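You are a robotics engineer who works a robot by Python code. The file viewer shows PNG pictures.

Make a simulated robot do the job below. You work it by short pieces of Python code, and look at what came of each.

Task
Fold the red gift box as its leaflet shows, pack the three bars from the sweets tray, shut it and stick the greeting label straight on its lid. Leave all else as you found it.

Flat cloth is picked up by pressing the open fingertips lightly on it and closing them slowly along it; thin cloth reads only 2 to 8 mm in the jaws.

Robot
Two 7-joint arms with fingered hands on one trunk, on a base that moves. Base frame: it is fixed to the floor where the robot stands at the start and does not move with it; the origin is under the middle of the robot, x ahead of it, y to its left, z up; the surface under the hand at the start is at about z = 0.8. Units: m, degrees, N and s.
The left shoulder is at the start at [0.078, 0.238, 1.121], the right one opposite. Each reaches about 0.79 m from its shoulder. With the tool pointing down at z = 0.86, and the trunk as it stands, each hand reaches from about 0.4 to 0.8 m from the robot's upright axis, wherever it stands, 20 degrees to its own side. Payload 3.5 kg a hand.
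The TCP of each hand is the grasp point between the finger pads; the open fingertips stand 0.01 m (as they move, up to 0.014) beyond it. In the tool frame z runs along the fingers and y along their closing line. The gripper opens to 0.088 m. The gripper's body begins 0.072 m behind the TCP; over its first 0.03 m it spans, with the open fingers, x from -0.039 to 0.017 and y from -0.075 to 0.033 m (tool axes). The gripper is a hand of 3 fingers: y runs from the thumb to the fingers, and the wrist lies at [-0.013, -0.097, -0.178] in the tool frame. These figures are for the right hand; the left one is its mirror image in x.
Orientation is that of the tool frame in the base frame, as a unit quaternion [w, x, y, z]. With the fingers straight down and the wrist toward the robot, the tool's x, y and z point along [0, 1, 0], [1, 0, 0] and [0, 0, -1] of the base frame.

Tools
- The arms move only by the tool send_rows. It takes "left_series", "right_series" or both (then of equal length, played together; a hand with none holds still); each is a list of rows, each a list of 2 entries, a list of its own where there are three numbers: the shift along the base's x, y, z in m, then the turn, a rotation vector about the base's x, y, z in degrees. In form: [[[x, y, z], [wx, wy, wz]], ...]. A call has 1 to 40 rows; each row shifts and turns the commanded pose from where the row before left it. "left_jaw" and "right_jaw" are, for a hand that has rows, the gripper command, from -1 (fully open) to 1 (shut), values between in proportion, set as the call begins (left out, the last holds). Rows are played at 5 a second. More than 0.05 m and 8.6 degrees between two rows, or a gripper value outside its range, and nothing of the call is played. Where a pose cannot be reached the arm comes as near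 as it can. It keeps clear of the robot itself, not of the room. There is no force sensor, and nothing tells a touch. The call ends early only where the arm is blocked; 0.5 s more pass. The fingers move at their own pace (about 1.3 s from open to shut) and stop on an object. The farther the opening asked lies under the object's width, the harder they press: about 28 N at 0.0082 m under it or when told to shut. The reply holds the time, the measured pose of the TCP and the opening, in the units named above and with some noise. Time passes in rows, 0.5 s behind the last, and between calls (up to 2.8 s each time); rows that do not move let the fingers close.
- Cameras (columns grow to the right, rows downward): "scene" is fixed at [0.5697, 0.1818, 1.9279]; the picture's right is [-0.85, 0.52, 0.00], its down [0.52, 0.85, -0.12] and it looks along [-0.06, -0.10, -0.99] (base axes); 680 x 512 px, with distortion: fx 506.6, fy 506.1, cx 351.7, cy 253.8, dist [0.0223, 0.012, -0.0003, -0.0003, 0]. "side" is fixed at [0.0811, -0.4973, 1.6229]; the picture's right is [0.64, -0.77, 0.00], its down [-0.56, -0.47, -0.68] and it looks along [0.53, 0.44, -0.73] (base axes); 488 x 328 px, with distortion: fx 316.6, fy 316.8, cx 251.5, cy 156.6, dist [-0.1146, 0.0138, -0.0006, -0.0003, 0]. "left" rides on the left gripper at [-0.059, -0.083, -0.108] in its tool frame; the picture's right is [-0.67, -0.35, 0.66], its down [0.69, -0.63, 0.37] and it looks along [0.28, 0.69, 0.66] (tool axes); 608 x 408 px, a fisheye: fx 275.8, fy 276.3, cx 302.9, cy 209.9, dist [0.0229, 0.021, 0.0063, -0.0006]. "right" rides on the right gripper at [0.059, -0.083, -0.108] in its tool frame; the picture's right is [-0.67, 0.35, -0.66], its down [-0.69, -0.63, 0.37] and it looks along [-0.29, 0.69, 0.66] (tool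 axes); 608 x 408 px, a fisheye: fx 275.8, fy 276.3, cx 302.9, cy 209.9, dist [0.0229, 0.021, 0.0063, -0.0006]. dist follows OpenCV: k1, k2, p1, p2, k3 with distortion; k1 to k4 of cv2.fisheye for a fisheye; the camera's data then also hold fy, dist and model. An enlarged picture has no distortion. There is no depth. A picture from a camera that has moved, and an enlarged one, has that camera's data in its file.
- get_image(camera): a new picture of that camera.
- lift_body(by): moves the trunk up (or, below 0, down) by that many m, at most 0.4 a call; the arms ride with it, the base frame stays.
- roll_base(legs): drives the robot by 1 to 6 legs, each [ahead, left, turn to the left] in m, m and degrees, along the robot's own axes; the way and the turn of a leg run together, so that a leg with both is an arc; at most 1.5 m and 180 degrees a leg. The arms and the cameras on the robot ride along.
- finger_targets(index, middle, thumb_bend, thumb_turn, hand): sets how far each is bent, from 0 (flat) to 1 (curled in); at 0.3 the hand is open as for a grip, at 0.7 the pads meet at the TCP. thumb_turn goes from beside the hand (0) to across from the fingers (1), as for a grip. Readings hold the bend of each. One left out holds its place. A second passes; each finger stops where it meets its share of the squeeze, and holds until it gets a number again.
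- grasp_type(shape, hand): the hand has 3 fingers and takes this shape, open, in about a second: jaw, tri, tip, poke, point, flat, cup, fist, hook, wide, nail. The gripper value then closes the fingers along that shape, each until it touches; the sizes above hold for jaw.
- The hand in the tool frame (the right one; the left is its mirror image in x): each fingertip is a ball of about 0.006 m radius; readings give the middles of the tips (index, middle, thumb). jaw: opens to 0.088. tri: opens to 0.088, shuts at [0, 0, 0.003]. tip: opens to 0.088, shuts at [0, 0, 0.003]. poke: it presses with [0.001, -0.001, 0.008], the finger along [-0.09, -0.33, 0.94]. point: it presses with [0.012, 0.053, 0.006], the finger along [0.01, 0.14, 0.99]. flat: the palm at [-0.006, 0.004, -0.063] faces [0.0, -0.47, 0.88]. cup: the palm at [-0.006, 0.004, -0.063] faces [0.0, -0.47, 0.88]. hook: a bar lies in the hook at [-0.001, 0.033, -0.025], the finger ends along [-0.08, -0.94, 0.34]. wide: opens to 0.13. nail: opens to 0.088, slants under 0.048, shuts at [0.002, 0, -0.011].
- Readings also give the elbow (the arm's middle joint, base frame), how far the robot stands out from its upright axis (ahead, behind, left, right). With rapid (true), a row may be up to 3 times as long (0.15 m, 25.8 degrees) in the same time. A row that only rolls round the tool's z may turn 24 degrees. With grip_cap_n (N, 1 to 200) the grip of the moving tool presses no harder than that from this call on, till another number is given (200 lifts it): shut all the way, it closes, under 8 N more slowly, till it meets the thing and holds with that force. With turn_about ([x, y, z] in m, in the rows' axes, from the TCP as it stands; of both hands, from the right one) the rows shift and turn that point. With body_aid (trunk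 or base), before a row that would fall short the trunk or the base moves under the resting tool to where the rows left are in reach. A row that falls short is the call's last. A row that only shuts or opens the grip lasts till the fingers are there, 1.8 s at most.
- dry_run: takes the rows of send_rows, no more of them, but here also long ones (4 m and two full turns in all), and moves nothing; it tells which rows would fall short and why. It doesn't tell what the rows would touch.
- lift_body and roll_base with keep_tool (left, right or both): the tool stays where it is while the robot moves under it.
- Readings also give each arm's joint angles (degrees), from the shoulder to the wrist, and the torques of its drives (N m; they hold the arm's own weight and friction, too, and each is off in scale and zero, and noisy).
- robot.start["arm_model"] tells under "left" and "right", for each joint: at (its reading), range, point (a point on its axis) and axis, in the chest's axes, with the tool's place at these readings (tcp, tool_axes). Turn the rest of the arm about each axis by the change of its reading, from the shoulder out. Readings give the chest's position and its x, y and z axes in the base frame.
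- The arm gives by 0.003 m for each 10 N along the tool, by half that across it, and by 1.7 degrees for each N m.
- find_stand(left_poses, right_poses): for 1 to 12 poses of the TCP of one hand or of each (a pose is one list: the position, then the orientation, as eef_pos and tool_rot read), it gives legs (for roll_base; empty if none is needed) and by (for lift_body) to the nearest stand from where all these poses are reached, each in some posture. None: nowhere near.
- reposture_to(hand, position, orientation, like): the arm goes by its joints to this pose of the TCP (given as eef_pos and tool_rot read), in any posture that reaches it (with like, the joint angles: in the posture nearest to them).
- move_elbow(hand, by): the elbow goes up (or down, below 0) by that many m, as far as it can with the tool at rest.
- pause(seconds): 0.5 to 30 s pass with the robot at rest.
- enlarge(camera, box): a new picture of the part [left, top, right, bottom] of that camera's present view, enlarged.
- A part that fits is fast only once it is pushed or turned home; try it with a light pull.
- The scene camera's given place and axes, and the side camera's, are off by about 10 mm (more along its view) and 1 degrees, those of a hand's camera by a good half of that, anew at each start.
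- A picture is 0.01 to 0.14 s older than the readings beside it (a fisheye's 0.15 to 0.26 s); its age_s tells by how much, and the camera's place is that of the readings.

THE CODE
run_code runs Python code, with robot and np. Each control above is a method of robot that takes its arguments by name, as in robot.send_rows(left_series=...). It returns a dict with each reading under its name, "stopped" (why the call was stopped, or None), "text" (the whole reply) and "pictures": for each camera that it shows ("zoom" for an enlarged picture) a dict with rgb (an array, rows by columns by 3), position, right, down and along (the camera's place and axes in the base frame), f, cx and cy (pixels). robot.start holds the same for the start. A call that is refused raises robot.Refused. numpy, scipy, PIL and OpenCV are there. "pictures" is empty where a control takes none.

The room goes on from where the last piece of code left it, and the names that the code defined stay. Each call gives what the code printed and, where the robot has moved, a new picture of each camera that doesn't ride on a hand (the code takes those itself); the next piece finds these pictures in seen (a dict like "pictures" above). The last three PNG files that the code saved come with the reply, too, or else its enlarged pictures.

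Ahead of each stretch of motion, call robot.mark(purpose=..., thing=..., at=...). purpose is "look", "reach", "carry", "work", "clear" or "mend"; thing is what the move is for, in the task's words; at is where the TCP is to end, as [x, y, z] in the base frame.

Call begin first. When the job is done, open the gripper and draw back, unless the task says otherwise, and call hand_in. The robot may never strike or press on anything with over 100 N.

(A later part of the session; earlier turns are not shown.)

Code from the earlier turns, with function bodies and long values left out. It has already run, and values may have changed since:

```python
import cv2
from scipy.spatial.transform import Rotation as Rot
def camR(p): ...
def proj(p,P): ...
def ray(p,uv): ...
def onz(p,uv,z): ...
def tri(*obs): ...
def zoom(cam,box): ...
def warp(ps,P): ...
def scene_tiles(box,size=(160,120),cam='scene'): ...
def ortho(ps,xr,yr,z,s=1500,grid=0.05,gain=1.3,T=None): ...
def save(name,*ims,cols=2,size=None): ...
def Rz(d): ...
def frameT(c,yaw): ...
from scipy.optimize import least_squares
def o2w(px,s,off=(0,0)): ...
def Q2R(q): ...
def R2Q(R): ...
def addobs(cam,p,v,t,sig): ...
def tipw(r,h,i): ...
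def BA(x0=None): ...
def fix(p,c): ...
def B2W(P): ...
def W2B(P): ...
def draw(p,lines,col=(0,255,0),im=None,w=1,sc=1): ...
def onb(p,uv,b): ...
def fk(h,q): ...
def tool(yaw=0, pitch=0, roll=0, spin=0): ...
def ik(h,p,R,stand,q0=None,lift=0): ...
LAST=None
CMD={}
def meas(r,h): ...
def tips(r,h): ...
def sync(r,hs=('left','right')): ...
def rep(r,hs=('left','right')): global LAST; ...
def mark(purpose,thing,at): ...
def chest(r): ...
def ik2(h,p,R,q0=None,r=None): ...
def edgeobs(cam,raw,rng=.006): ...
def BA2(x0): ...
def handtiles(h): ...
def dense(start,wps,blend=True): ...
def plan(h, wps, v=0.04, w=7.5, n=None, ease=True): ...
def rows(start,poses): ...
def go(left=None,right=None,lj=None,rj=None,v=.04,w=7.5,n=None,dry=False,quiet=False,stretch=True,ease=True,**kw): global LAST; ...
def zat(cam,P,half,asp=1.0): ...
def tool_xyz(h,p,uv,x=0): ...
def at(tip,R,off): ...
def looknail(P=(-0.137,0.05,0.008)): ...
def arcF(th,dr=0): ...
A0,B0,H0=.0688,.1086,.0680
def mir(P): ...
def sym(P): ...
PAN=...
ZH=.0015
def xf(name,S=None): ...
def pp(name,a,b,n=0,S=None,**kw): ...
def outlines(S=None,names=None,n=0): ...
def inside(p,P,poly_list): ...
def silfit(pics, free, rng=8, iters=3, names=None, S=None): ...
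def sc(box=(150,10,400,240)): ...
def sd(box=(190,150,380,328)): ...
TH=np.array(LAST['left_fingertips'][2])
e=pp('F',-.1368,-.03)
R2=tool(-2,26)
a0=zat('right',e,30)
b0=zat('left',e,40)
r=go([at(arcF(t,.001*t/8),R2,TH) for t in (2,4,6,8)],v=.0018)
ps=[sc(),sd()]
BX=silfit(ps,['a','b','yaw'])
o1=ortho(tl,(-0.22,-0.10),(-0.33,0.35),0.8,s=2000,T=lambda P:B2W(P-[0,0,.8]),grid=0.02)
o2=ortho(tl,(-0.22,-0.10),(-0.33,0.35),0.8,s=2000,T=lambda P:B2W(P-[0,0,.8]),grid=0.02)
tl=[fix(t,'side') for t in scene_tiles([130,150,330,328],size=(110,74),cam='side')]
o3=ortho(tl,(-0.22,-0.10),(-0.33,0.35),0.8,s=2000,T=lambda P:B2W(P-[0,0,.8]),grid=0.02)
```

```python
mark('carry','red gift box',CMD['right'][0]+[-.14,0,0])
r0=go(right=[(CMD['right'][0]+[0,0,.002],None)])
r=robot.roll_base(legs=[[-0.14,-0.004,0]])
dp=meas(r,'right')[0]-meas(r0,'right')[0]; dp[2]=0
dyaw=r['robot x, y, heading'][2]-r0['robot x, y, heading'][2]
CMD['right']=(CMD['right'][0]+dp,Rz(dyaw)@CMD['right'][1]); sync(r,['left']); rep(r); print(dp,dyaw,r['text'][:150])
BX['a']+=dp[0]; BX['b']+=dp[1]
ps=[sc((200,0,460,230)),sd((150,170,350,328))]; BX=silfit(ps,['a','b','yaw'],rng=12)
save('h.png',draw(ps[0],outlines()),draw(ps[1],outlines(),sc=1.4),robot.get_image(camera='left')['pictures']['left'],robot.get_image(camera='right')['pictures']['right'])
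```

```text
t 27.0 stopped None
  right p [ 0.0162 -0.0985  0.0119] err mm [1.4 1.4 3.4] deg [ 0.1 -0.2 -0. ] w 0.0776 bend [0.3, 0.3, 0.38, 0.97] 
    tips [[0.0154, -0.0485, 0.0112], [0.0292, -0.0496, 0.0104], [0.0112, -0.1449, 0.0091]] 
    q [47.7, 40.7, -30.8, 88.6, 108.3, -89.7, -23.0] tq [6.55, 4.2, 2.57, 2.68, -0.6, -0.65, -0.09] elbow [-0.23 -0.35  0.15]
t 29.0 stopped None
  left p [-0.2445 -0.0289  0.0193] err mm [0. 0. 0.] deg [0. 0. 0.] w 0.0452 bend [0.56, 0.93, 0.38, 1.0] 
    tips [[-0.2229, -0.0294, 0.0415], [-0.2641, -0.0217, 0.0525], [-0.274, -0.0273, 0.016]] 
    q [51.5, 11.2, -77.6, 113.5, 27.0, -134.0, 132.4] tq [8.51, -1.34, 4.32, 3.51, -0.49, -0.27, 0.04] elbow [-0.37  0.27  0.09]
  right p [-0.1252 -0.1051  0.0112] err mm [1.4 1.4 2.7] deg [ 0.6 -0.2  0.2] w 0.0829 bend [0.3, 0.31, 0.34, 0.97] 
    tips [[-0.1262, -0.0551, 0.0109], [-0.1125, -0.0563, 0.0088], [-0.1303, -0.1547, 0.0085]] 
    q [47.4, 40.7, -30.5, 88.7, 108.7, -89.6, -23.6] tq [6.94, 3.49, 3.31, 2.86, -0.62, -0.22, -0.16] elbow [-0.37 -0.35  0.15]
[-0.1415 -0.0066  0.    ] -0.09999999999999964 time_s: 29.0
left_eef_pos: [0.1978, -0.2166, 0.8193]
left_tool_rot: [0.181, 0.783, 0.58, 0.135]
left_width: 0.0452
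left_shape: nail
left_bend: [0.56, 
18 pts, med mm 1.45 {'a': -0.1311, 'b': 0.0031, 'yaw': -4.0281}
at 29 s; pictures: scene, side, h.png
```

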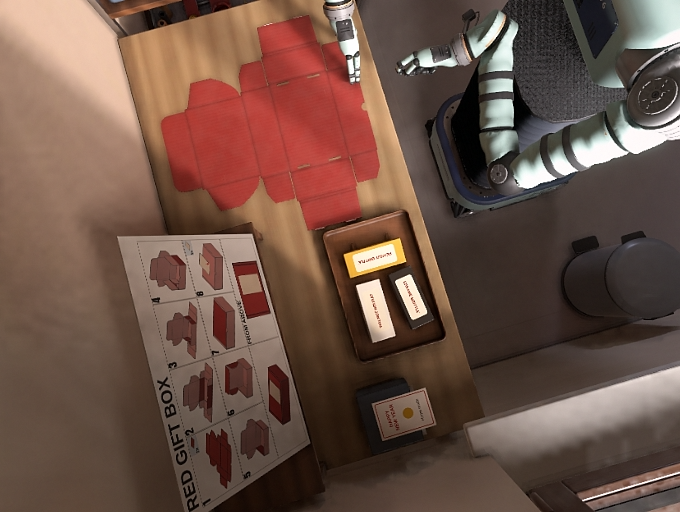

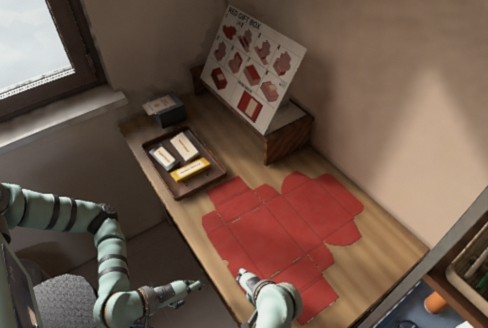

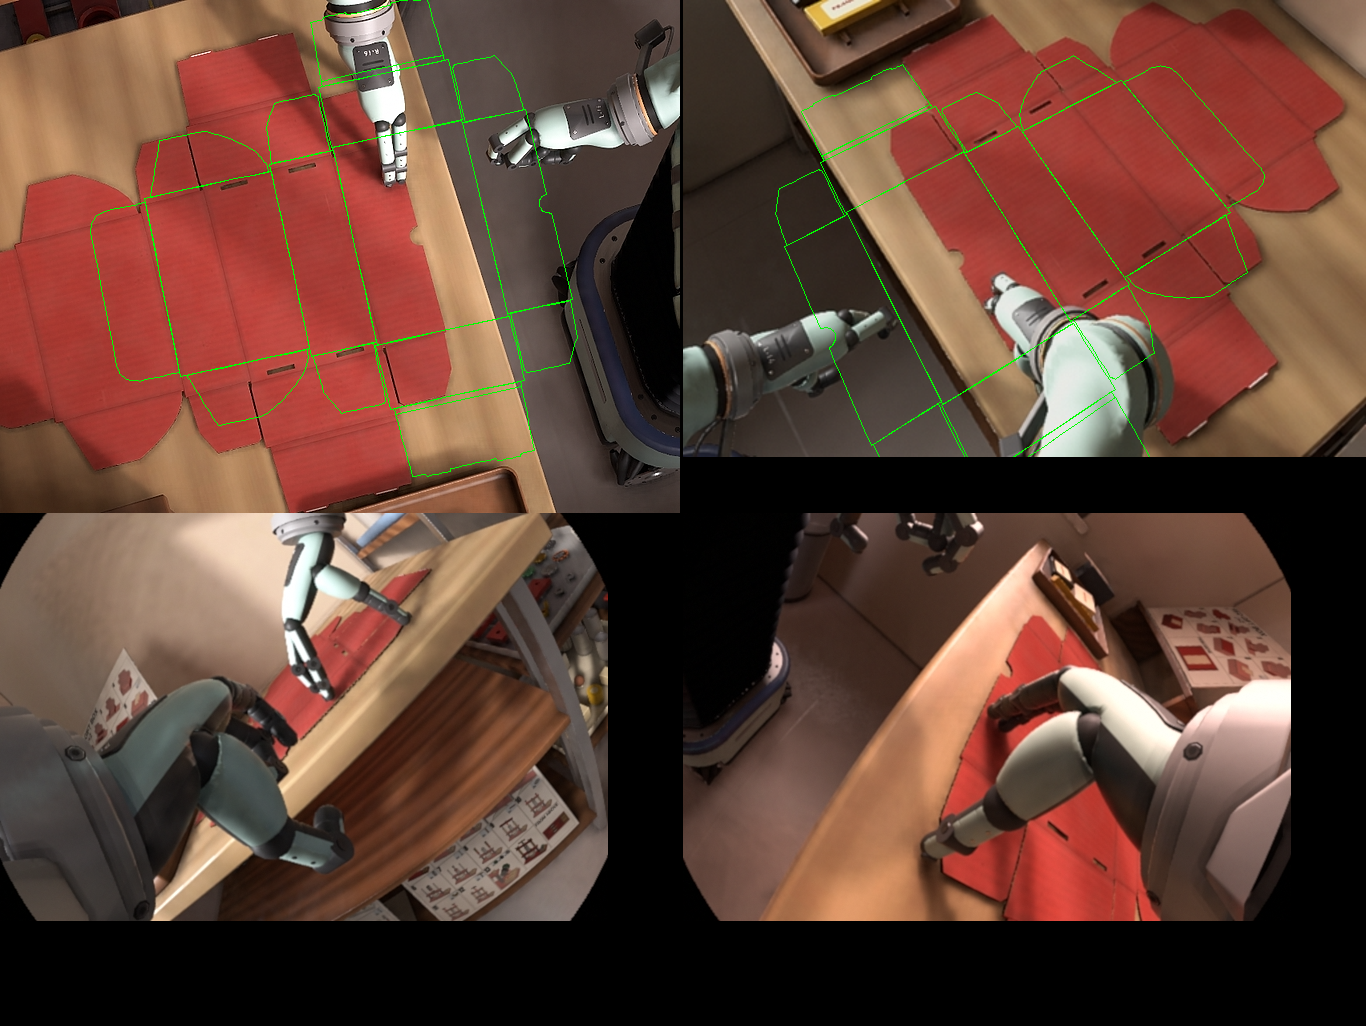

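```python
BX.update(a=.0058,b=.0007,yaw=-1.95)
ps=[sc(),sd()]; BX=silfit(ps,['a','b','yaw'])
IXn=np.array(LAST['left_fingertips'][0]); MR=np.array([-0.0096,0.0504,0.0034])
RL=tool(-5,-10); RR=tool(5,-7)
eL=pp('iL',.0645,.21); eR=pp('iR',.0645,-.21); eL[2]=eR[2]=0; print(eL,eR)
Lw=[((-0.2,0.0,0.06),tool(-2,20)),at(eL+[0,-.01,.05],RL,IXn),at(eL+[.016,0,.018],RL,IXn),at(eL+[.014,0,.0065],RL,IXn)+(.01,)]
Rw=[(CMD['right'][0]+[0,0,.025],None),at(eR+[0,0,.05],RR,MR),at(eR+[.016,0,.018],RR,MR),at(eR+[.014,0,.006],RR,MR)+(.01,)]
Lw[0]=((-0.22,0.04,0.06),tool(-2,18))
mark('mend','red gift box',Lw[-1][0])
if go(Lw,Rw,dry=True):
    r=go(Lw,Rw)
    save('h.png',zat('left',eL,60),zat('right',eR,60),zat('side',eL,25),zat('side',eR,30))
```

```text
234 pts, med mm 0.43 {'a': 0.0075, 'b': 0.0022, 'yaw': -1.8447}
[0.0788 0.21   0.    ] [ 0.0652 -0.2097  0.    ]
15 rows: every row is in reach
t 33.0 stopped None
  left p [0.0621 0.2099 0.0018] err mm [-0.3 -2.4  0.6] deg [ 0.  -0.   0.2] w 0.0462 bend [0.56, 0.93, 0.38, 1.0] 
    tips [[0.0925, 0.2063, 0.0081], [0.0661, 0.2161, 0.0404], [0.0364, 0.2125, 0.0165]] 
    q [75.2, 26.5, -47.9, 39.4, 72.2, -70.7, 40.0] tq [15.33, 5.46, 3.47, 2.22, -0.03, 0.02, 0.02] elbow [-0.28  0.32  0.23]
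  right p [ 0.0329 -0.202   0.017 ] err mm [3.9 2.5 1.5] deg [ 0.1 -0.7  0.6] w 0.0829 bend [0.3, 0.3, 0.34, 0.97] 
    tips [[0.0814, -0.192, 0.0098], [0.0829, -0.2051, 0.0077], [-0.0166, -0.206, 0.0213]] 
    q [62.1, 38.4, -36.4, 64.0, 68.3, -78.3, 44.1] tq [12.38, 4.64, 4.92, 4.53, -0.19, 0.18, -0.1] elbow [-0.31 -0.32  0.2 ]
at 33 s; pictures: scene, side, h.png
```

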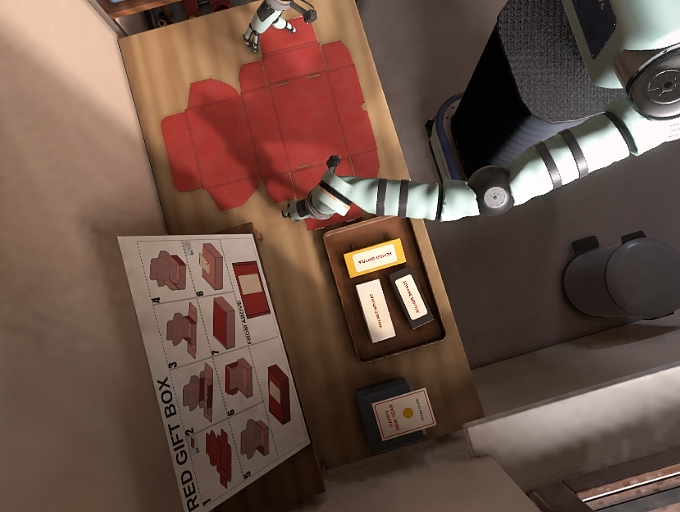

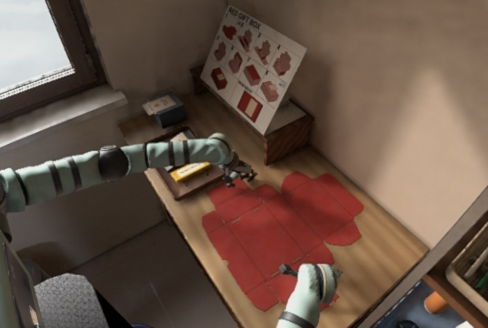

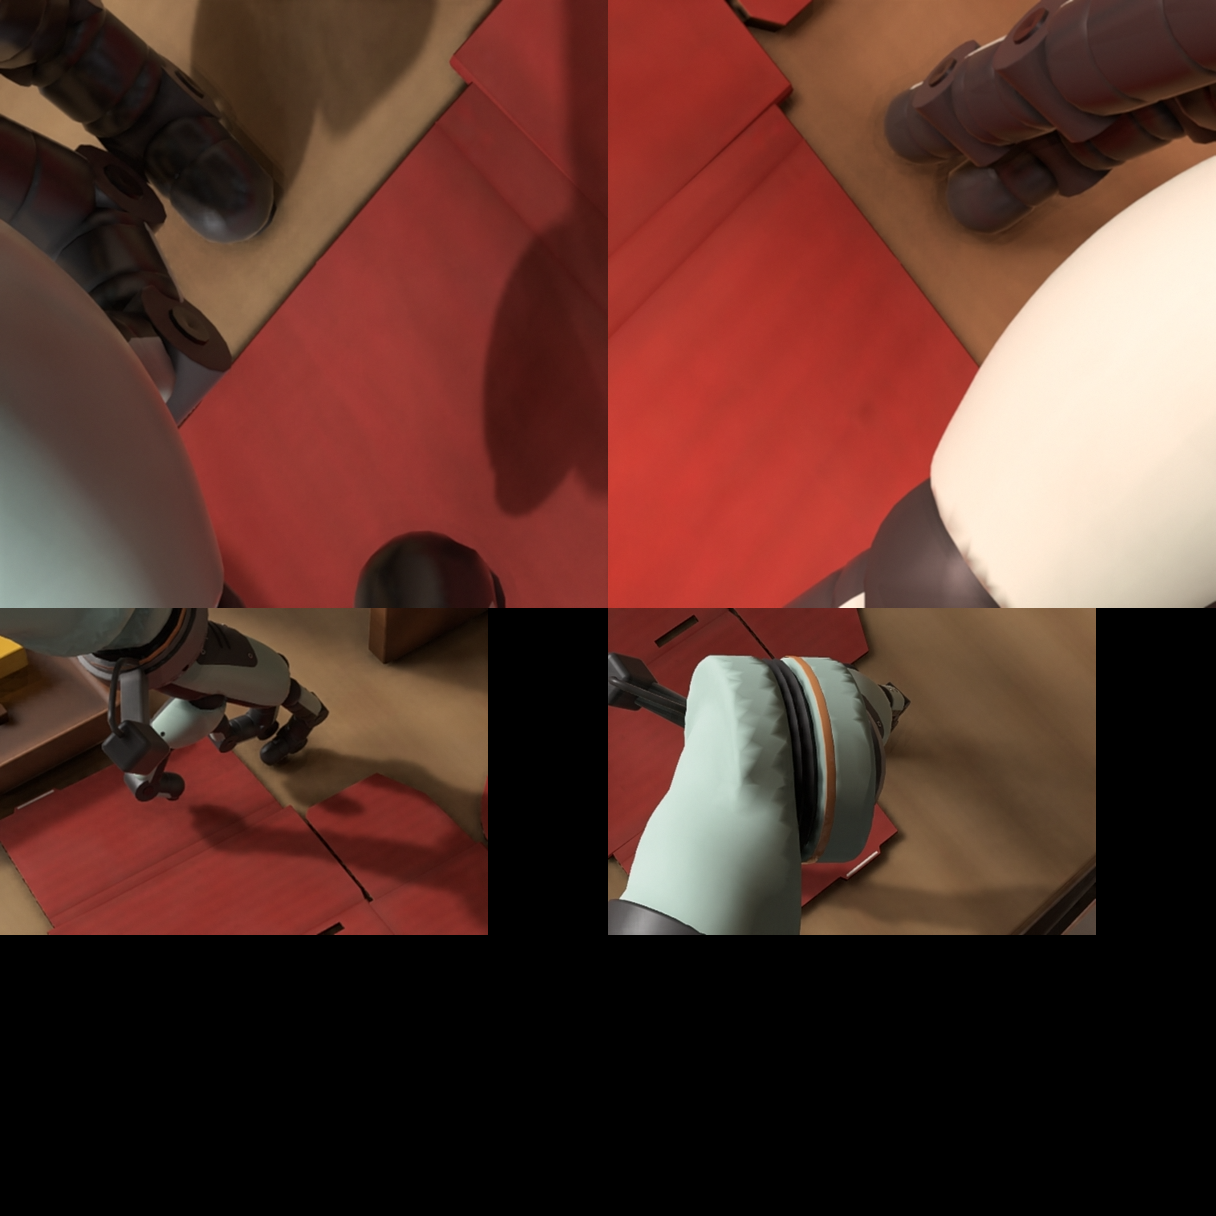

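```python
sync(LAST); TL=tips(LAST,'left')[0]; TR=tips(LAST,'right')[1]
pL,pR=CMD['left'][0],CMD['right'][0]
dzl,dzr=.0073-TL[2],.0067-TR[2]
Lw=[(pL+[-.006,0,dzl],None,.006),(pL+[.058-TL[0],0,dzl],None,.008),(pL+[-.0655-TL[0],-.003,dzl],None)]
Rw=[(pR+[-.005,0,dzr],None,.005),(pR+[.058-TR[0],0,dzr],None,.0055),(pR+[-.0655-TR[0],-.003,dzr],None)]
mark('carry','red gift box',Lw[-1][0])
if go(Lw,Rw,dry=True,v=.016):
    r=go(Lw,Rw,v=.016)
    BX.update(a=-.135,b=0,yaw=0)
    ps=[sc((200,0,460,230)),sd((150,170,350,328))]; BX=silfit(ps,['a','b','yaw'],rng=12)
    save('h.png',draw(ps[0],outlines()),draw(ps[1],outlines(),sc=1.4),robot.get_image(camera='left')['pictures']['left'],robot.get_image(camera='right')['pictures']['right'])
```

```text
14 rows: every row is in reach
t 36.9 stopped None
  left p [-0.097   0.2089  0.0002] err mm [-1.2  2.  -0.8] deg [-0.2 -0.   0. ] w 0.0451 bend [0.57, 0.93, 0.38, 1.0] 
    tips [[-0.0678, 0.2063, 0.006], [-0.0931, 0.2152, 0.0388], [-0.1228, 0.2115, 0.0149]] 
    q [56.1, 48.7, -50.8, 99.5, 70.5, -89.2, 78.4] tq [11.25, 4.68, 5.37, 1.7, -0.12, 0.12, -0.01] elbow [-0.35  0.44  0.2 ]
  right p [-0.1172 -0.2051  0.0173] err mm [-1.8 -0.1  1.3] deg [-0.1 -0.1  0. ] w 0.083 bend [0.3, 0.3, 0.34, 0.97] 
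    tips [[-0.0687, -0.1951, 0.0102], [-0.0673, -0.2082, 0.0081], [-0.1668, -0.2091, 0.0215]] 
    q [41.2, 54.8, -34.0, 108.9, 69.0, -90.2, 69.6] tq [6.98, 4.37, 5.04, 2.85, -0.2, 0.05, -0.15] elbow [-0.41 -0.42  0.18]
204 pts, med mm 0.81 {'a': -0.1343, 'b': -0.0044, 'yaw': 0.8021}
at 37 s; pictures: scene, side, h.png
```

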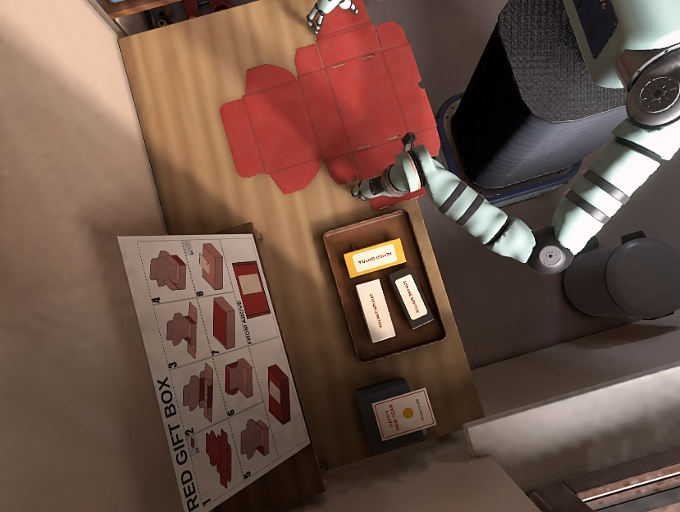

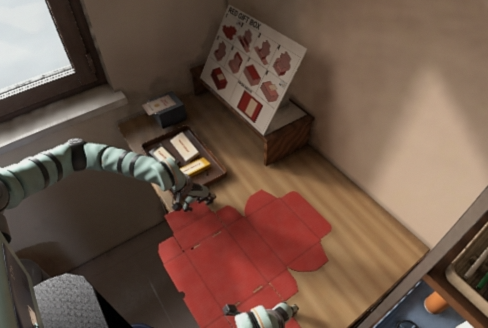

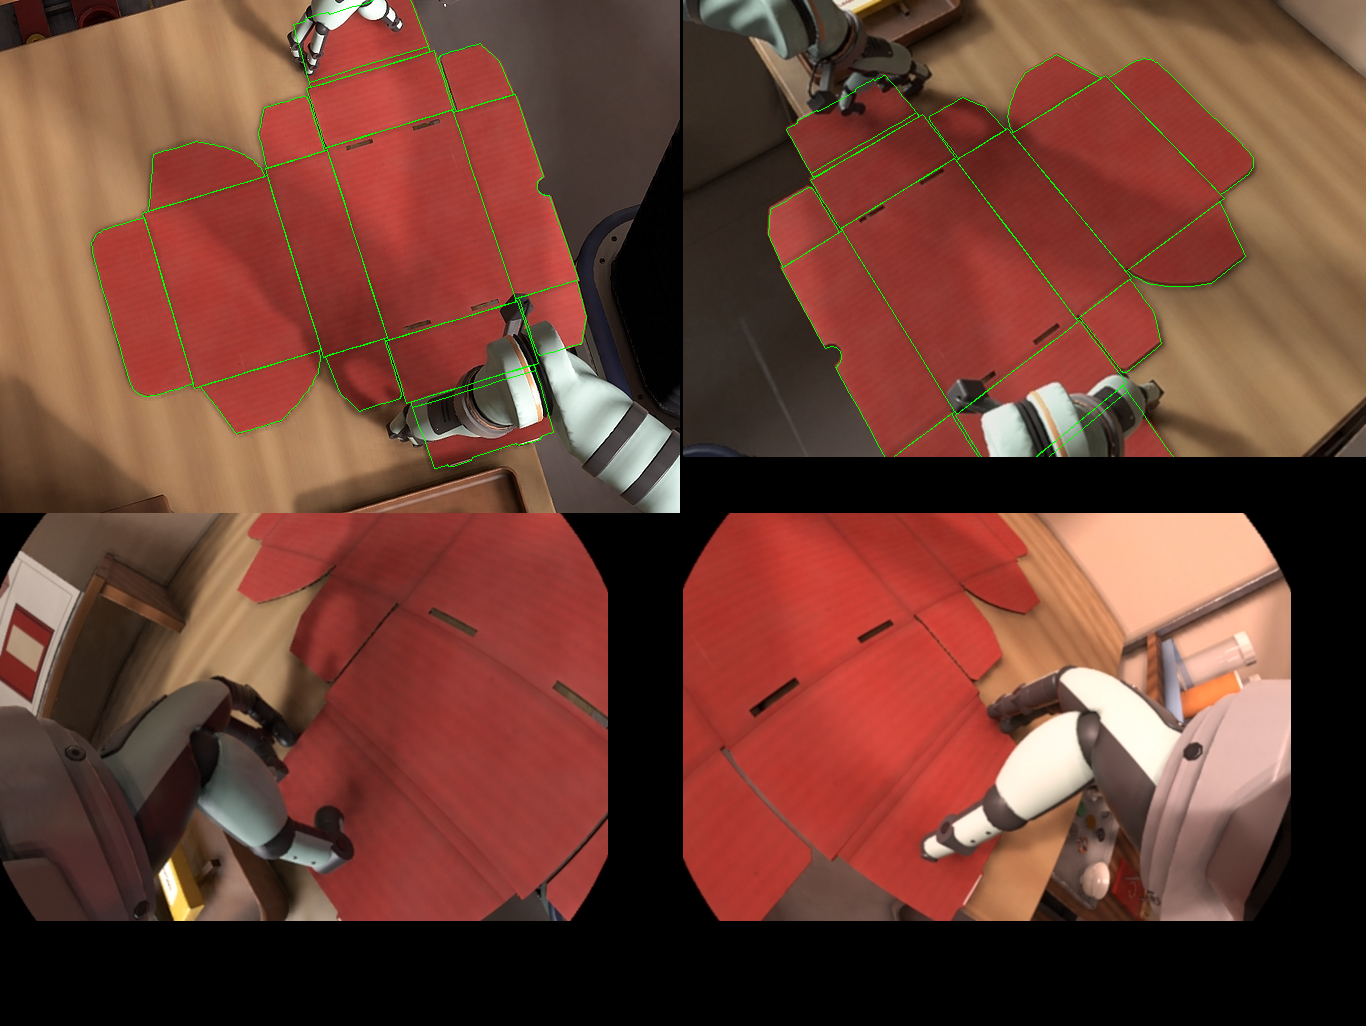

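```python
BX=silfit(ps,['a','b','yaw','F'],rng=5)
TH=np.array(LAST['left_fingertips'][2]); R3=tool(-8,18)
def fw(th,r=.054,n=-.0075,b=.04): return pp('F',-A0-r,b,n,F=th)
pin=pp('floor',.02,-.10); pin[2]=.0085
Rw=[(CMD['right'][0]+[.002,0,.025],None),(pin+[0,0,.02],tool(85,1.2)),(pin,None,.008)]
Lw=[(CMD['left'][0]+[.003,0,.035],None),at(fw(0,.08)+[0,.04,.045],R3,TH),at(fw(0,.09)+[0,0,.015],R3,TH),at(fw(0,.086)+[0,0,-.012],R3,TH)+(.02,),at(fw(0)+[0,0,-.012],R3,TH)+(.02,)]
mark('reach','front wall of the red gift box',Lw[-1][0])
if go(Lw,Rw,dry=True):
    r=go(Lw,Rw)
    save('h.png',robot.get_image(camera='left')['pictures']['left'],robot.get_image(camera='right')['pictures']['right'])
Lw=[at(fw(t),R3,TH) for t in range(0,106,7)]
go(Lw,dry=True,v=.008)
```

```text
156 pts, med mm 0.32 {'a': -0.1343, 'b': -0.0042, 'yaw': 0.7044, 'F': 5.1746}
15 rows: every row is in reach
t 40.4 stopped None
  left p [-0.2321  0.0325 -0.0154] err mm [-4.   2.7  3.5] deg [-0.1 -0.6 -0.1] w 0.0444 bend [0.61, 0.93, 0.38, 1.0] 
    tips [[-0.2121, 0.0281, 0.0049], [-0.2465, 0.0411, 0.0201], [-0.2637, 0.0372, -0.0145]] 
    q [49.6, 26.8, -75.9, 120.3, 25.5, -113.6, 120.6] tq [6.8, 2.77, 3.02, -0.05, 0.43, 0.3, 0.01] elbow [-0.36  0.35  0.11]
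  right p [-0.1163 -0.1033  0.0109] err mm [-3.3  0.6  2.4] deg [ 0.3 -0.2 -0.3] w 0.083 bend [0.3, 0.3, 0.34, 0.97] 
    tips [[-0.1168, -0.0533, 0.0104], [-0.1022, -0.0543, 0.0086], [-0.1211, -0.154, 0.0081]] 
    q [50.5, 42.0, -34.4, 85.6, 110.0, -86.2, -25.5] tq [7.39, 2.73, 3.47, 3.91, 0.03, -0.14, -0.09] elbow [-0.36 -0.36  0.17]
15 rows: every row is in reach
at 40 s; pictures: scene, side, h.png
```

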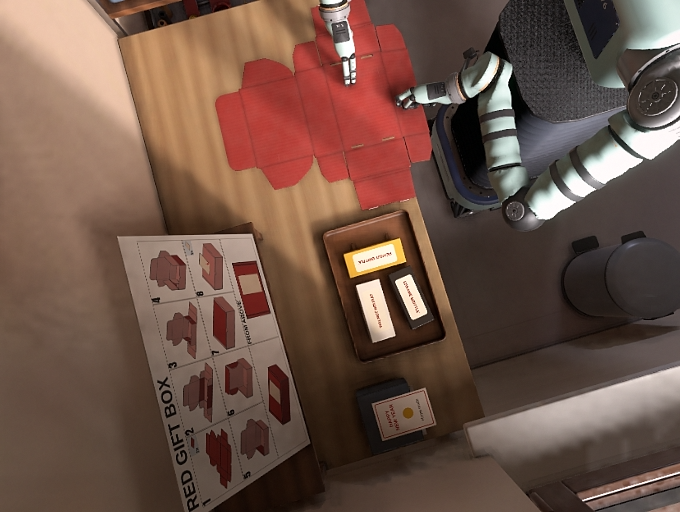

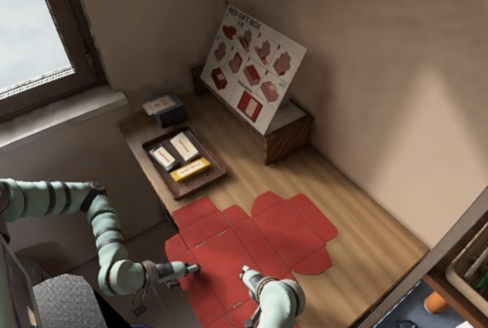

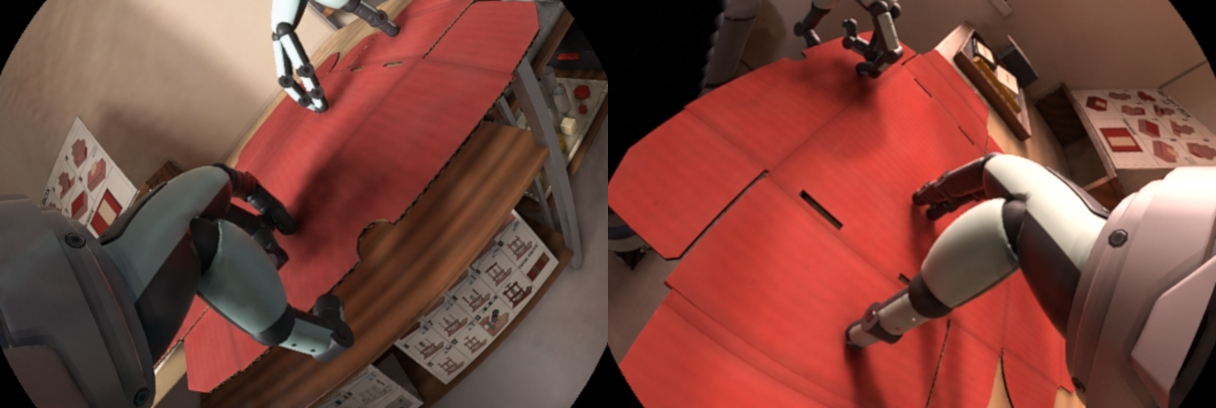

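```python
def hc(h): return fix(robot.get_image(camera=h)['pictures'][h],h)
ps=[sc((200,0,460,230)),sd((130,170,350,328)),hc('left'),hc('right')]
S=silfit(ps,['a','b','yaw','F'],rng=14,S=dict(BX,F=-12),iters=4)
save('h.png',draw(ps[0],outlines(S)),draw(ps[1],outlines(S),sc=1.4),draw(ps[2],outlines(S)),draw(ps[3],outlines(S)))
T=tips(LAST,'left')
save('g.png',zat('left',T[2],60),zat('right',T[0]*.5+T[2]*.5,50))
```

```text
308 pts, med mm 0.73 {'a': -0.1245, 'b': -0.0074, 'yaw': -2.4652, 'F': -8.0229}
at 40 s; pictures: h.png, g.png
```

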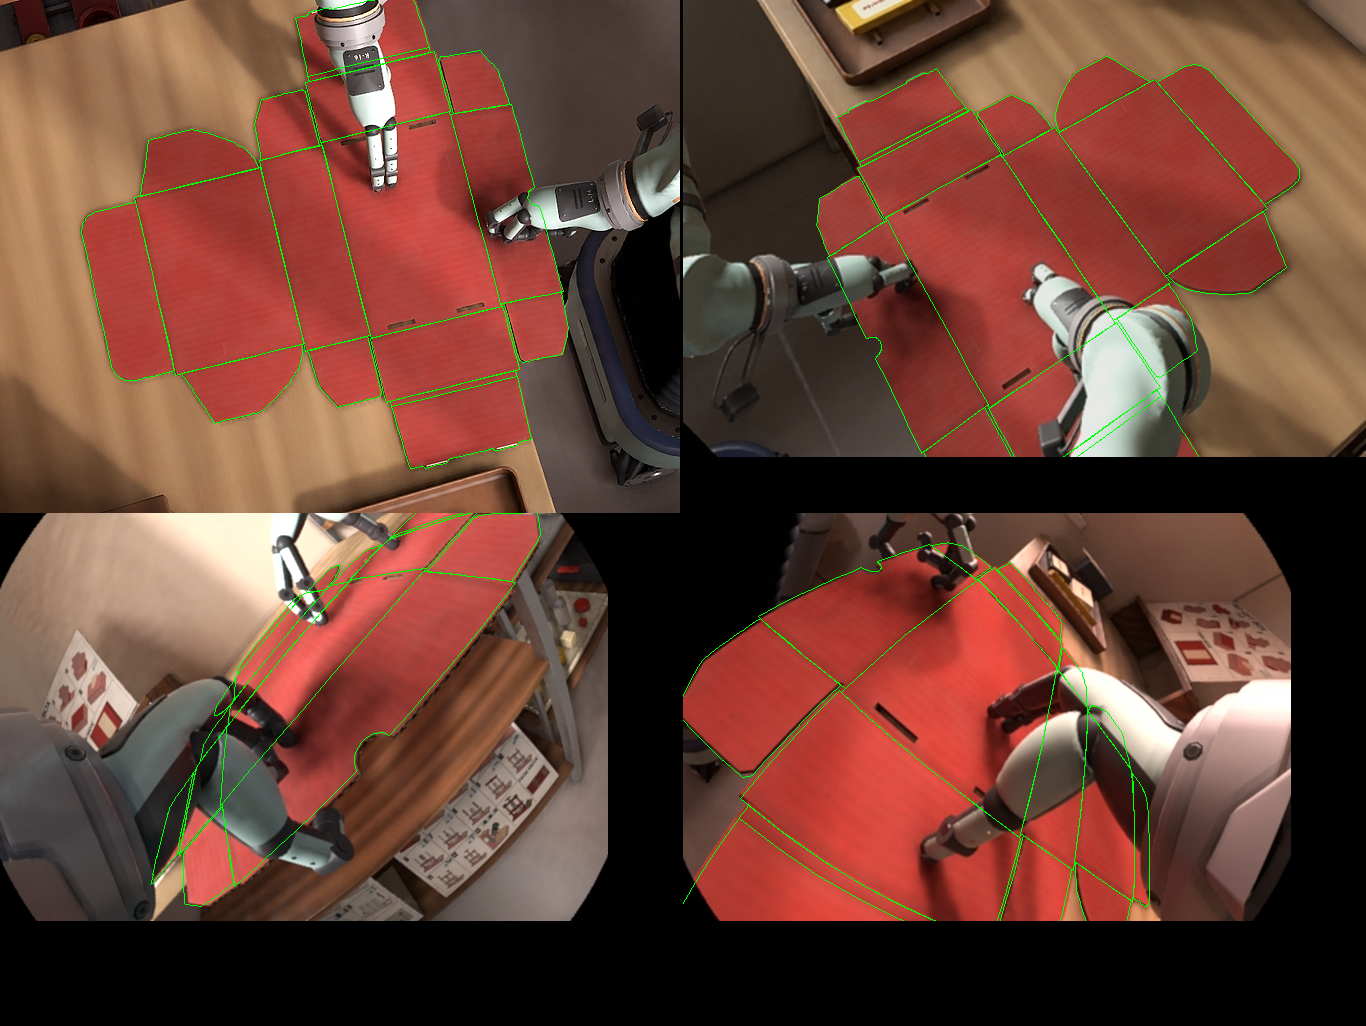

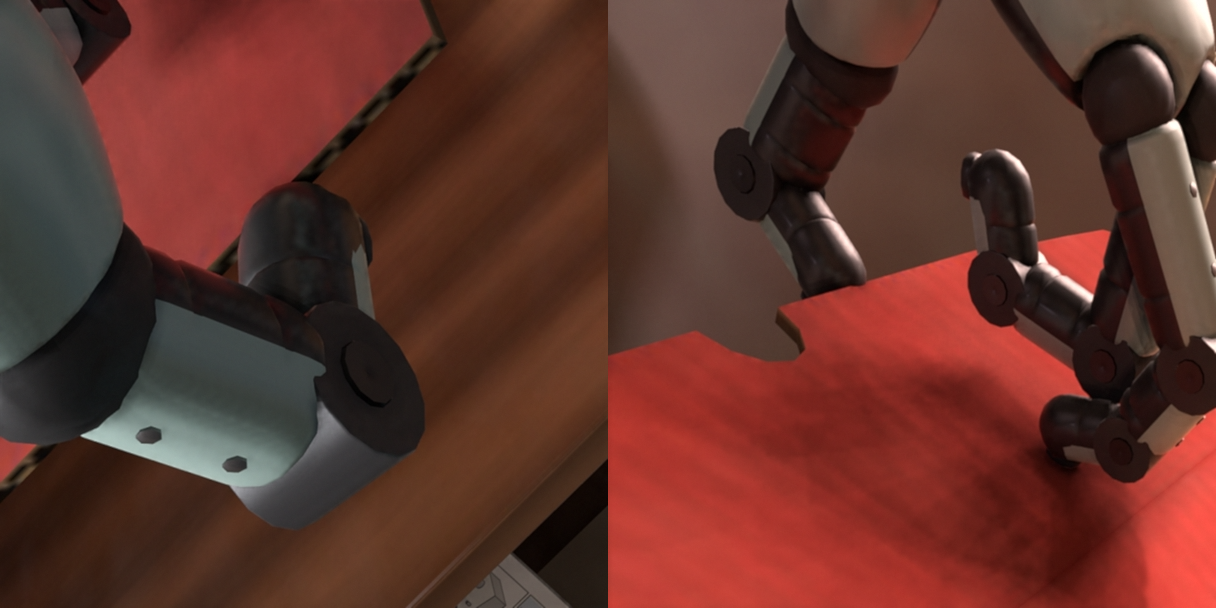

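```python
BX=dict(S,F=0.); R3=tool(-8,37)
Lw=[at(fw(0,.083)+[0,0,-.006],tool(-8,25),TH),at(fw(0,.082)+[0,0,-.014],R3,TH),at(fw(0,.056)+[0,0,-.014],R3,TH)+(.013,)]+[at(fw(t),R3,TH)+(.009,) for t in range(0,50,7)]
mark('mend','front wall of the red gift box',Lw[-1][0])
def look4(S=None,free=None,rng=8,box=(200,0,460,230),sbox=(130,170,350,328),names=None,ov=True):
    ps=[sc(box),sd(sbox),hc('left'),hc('right')]; S=S or BX
    if free: S=silfit(ps,free,rng=rng,S=S,names=names)
    L=outlines(S) if ov else []
    save('h.png',draw(ps[0],L),draw(ps[1],L,sc=1.39),draw(ps[2],L,sc=1.1),draw(ps[3],L,sc=1.1)); return S
if go(Lw,dry=True):
    r=go(Lw); BX=look4(dict(BX,F=50),['a','b','yaw','F'])
```

```text
13 rows: every row is in reach
t 43.5 stopped None
  left p [-0.2053  0.0357  0.045 ] err mm [-0.7  2.8 -1.2] deg [ 0.3  0.1 -0.2] w 0.047 bend [0.55, 0.93, 0.38, 1.0] 
    tips [[-0.1898, 0.0331, 0.0711], [-0.2299, 0.0456, 0.0739], [-0.2356, 0.0403, 0.0359]] 
    q [53.5, 29.2, -79.8, 124.0, 10.9, -116.3, 124.5] tq [11.54, 0.24, 6.65, 3.54, -1.6, -0.5, 0.18] elbow [-0.35  0.36  0.12]
202 pts, med mm 0.77 {'a': -0.1202, 'b': -0.0066, 'yaw': -3.9598, 'F': 42.2971}
at 44 s; pictures: scene, side, h.png
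```

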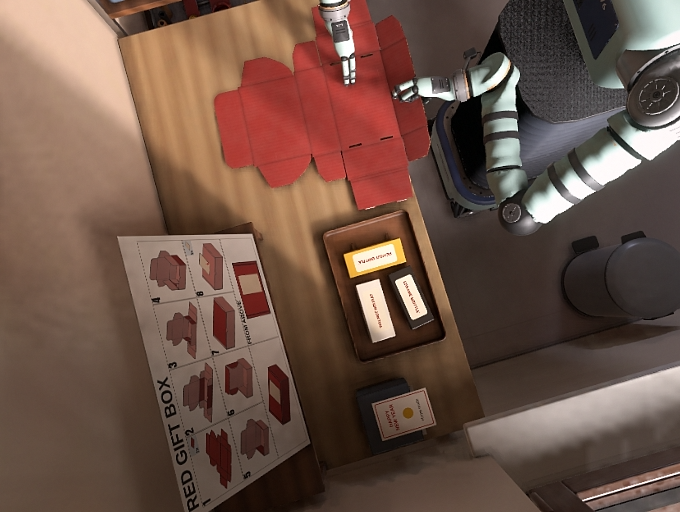

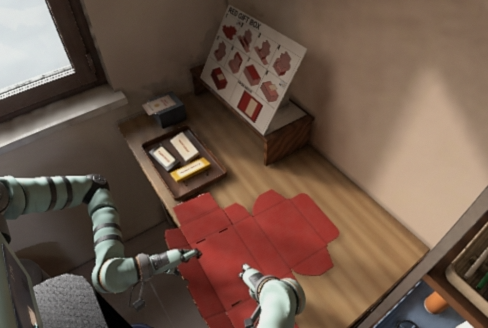

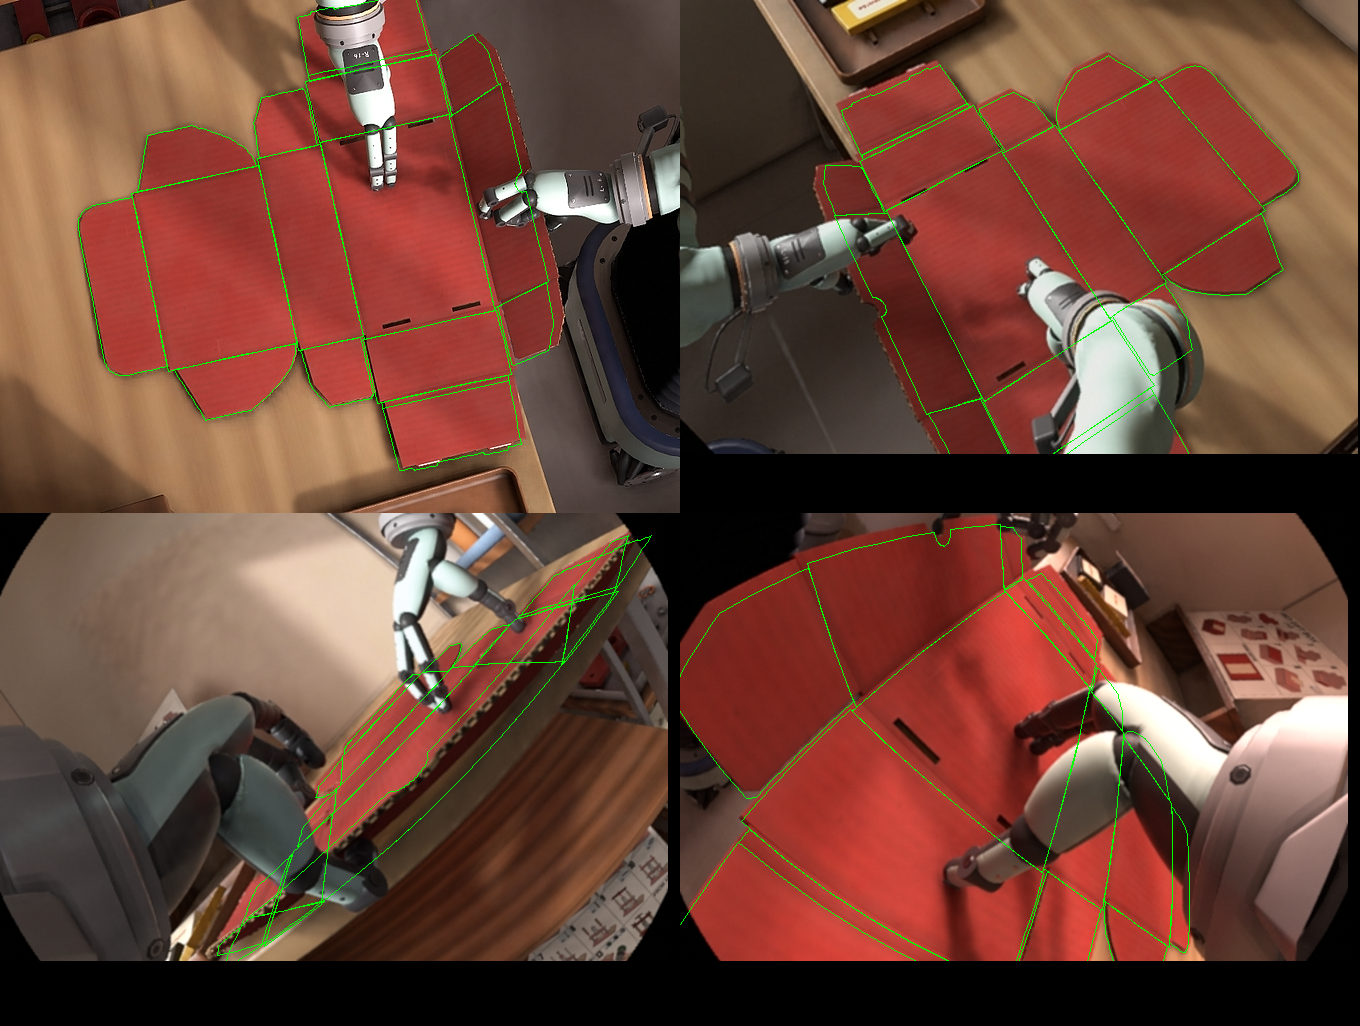

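```python
off=np.array([0,-.002,0])
Lw=[at(fw(42,b=.03)+off,R3,TH),at(fw(42,b=.005,r=.051)+off,R3,TH)]
mark('work','front wall of the red gift box',at(fw(108,b=.005,r=.051),R3,TH)[0])
r=go(Lw,[(CMD['right'][0]-[0,0,.004],None)],stretch=False,v=.015)
Lw=[at(fw(t,b=.005,r=.051)+off,R3,TH) for t in (49,56,63,70,77,84,91,98,104,108)]
r=go(Lw,v=.008); rep(r,['right']); BX=look4(dict(BX,F=105),['a','b','yaw','F'])
```

```text
t 45.0 stopped None
  left p [-0.2059  0.0026  0.0374] err mm [-2.6  2.8 -1.5] deg [ 0.3  0.1 -0.2] w 0.0459 bend [0.55, 0.93, 0.38, 1.0] 
    tips [[-0.1904, 0.0001, 0.0635], [-0.2305, 0.0126, 0.0663], [-0.2352, 0.0072, 0.0289]] 
    q [54.1, 22.7, -80.3, 117.6, 10.4, -116.5, 124.5] tq [11.71, -1.24, 6.68, 3.82, -1.46, -0.33, 0.17] elbow [-0.35  0.33  0.11]
  right p [-0.1143 -0.1035  0.0116] err mm [-1.2  0.4  7.1] deg [ 0.2 -0.3 -0.5] w 0.0789 bend [0.3, 0.3, 0.38, 0.97] 
    tips [[-0.1147, -0.0535, 0.011], [-0.102, -0.0542, 0.01], [-0.1189, -0.1515, 0.0097]] 
    q [50.5, 42.0, -34.5, 85.6, 109.8, -86.1, -25.5] tq [3.25, 3.18, 0.64, 1.62, -0.82, -0.96, -0.25] elbow [-0.35 -0.36  0.16]
t 47.3 stopped None
  left p [-0.1542 -0.0015  0.0613] err mm [-2.3  2.3  0.1] deg [ 0.2  0.2 -0.2] w 0.046 bend [0.55, 0.93, 0.38, 1.0] 
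    tips [[-0.1387, -0.004, 0.0874], [-0.1787, 0.0085, 0.0903], [-0.1835, 0.0031, 0.0529]] 
    q [61.0, 24.3, -76.3, 113.3, 15.4, -109.9, 121.8] tq [11.62, 1.89, 6.07, 2.16, -0.92, -0.32, 0.09] elbow [-0.32  0.32  0.14]
t 47.3 stopped None
  right p [-0.114  -0.1031  0.0111] err mm [-0.9  0.8  6.6] deg [ 0.1 -0.4 -0.5] w 0.0797 bend [0.3, 0.3, 0.38, 0.98] 
    tips [[-0.1144, -0.0531, 0.0104], [-0.0997, -0.0538, 0.0092], [-0.1187, -0.1504, 0.0085]] 
    q [50.6, 42.0, -34.5, 85.8, 109.6, -86.0, -25.2] tq [2.63, 2.99, -0.01, 2.11, -0.37, -1.13, -0.15] elbow [-0.35 -0.36  0.16]
346 pts, med mm 0.61 {'a': -0.1154, 'b': -0.008, 'yaw': -5.2016, 'F': 102.9803}
at 48 s; pictures: scene, side, h.png
```

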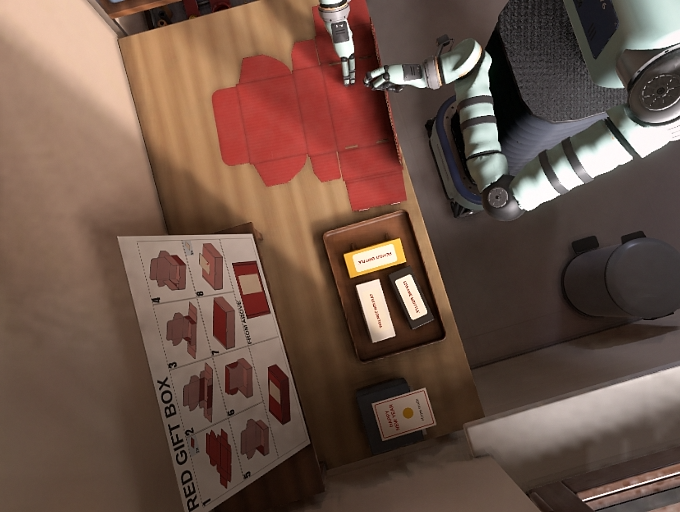

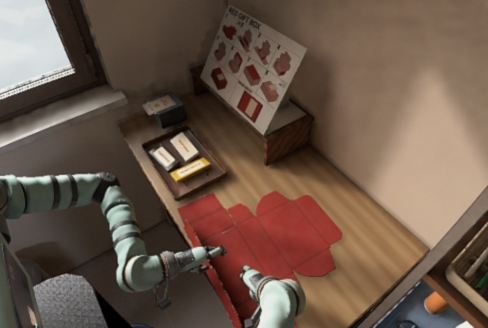

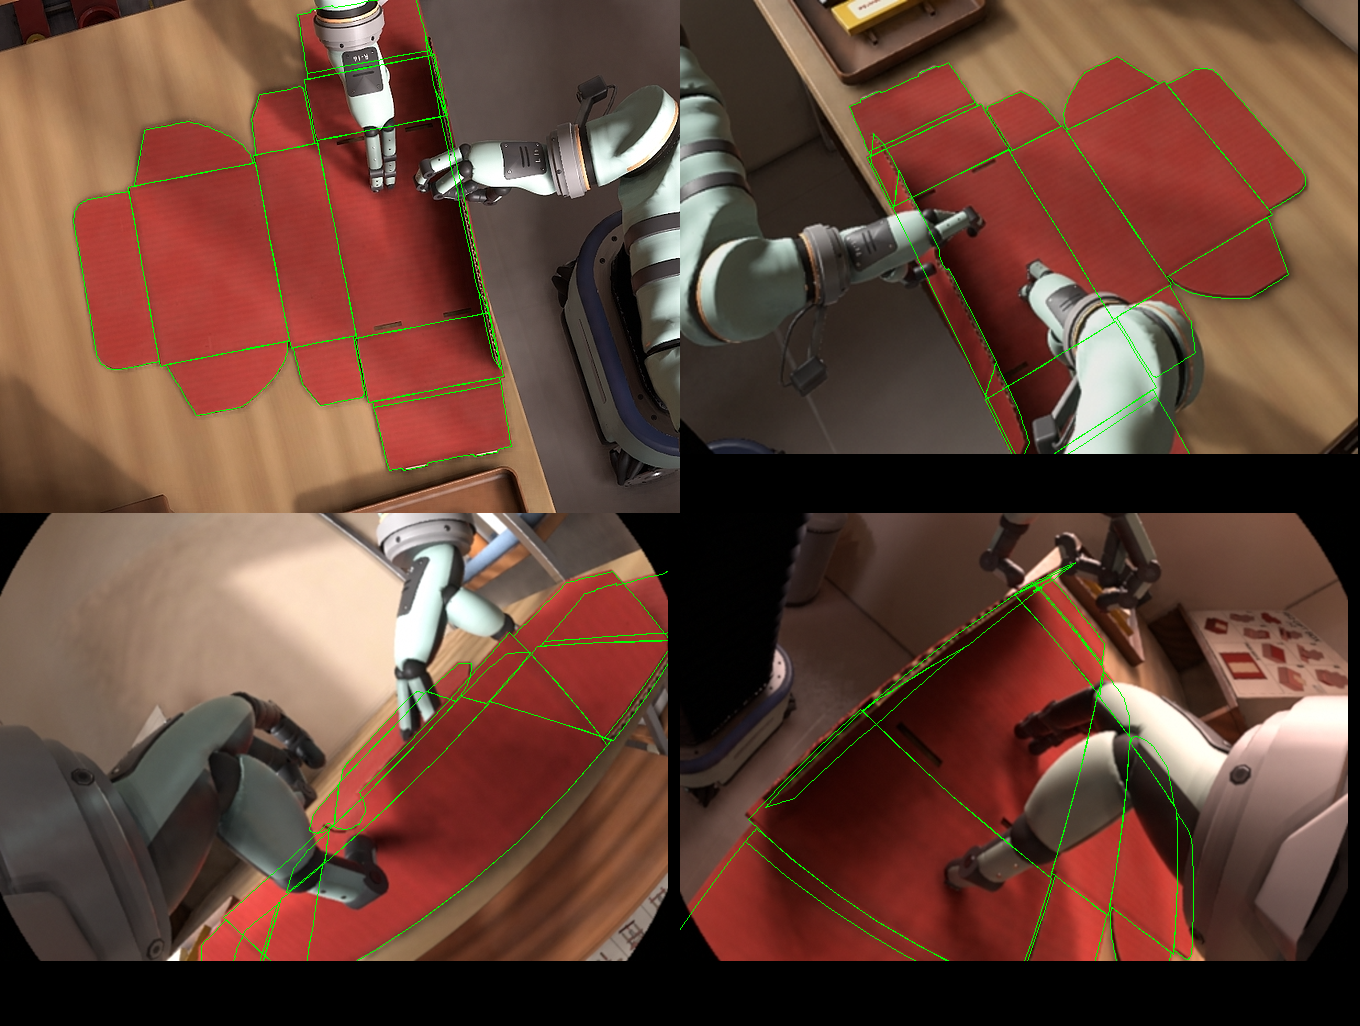

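```python
mark('work','front wall of the red gift box',at(fw(65,b=.008,r=.051),R3,TH)[0])
r=go([at(fw(t,b=.008,r=.051)+off,R3,TH) for t in (95,85,75,65)],v=.012)
BX=look4(dict(BX,F=72),['a','b','yaw','F'],rng=14)
```

```text
t 48.9 stopped None
  left p [-0.1842  0.0047  0.0517] err mm [-0.8  2.3 -1.7] deg [ 0.1  0.2 -0.2] w 0.0461 bend [0.55, 0.93, 0.38, 1.0] 
    tips [[-0.1687, 0.0022, 0.0778], [-0.2088, 0.0148, 0.0806], [-0.2135, 0.0093, 0.0432]] 
    q [57.1, 24.3, -77.9, 117.5, 13.4, -114.7, 123.3] tq [9.23, 0.34, 5.06, 2.81, -0.66, -0.31, 0.02] elbow [-0.33  0.33  0.13]
410 pts, med mm 0.68 {'a': -0.1154, 'b': -0.008, 'yaw': -5.2233, 'F': 63.5404}
at 49 s; pictures: scene, side, h.png
```

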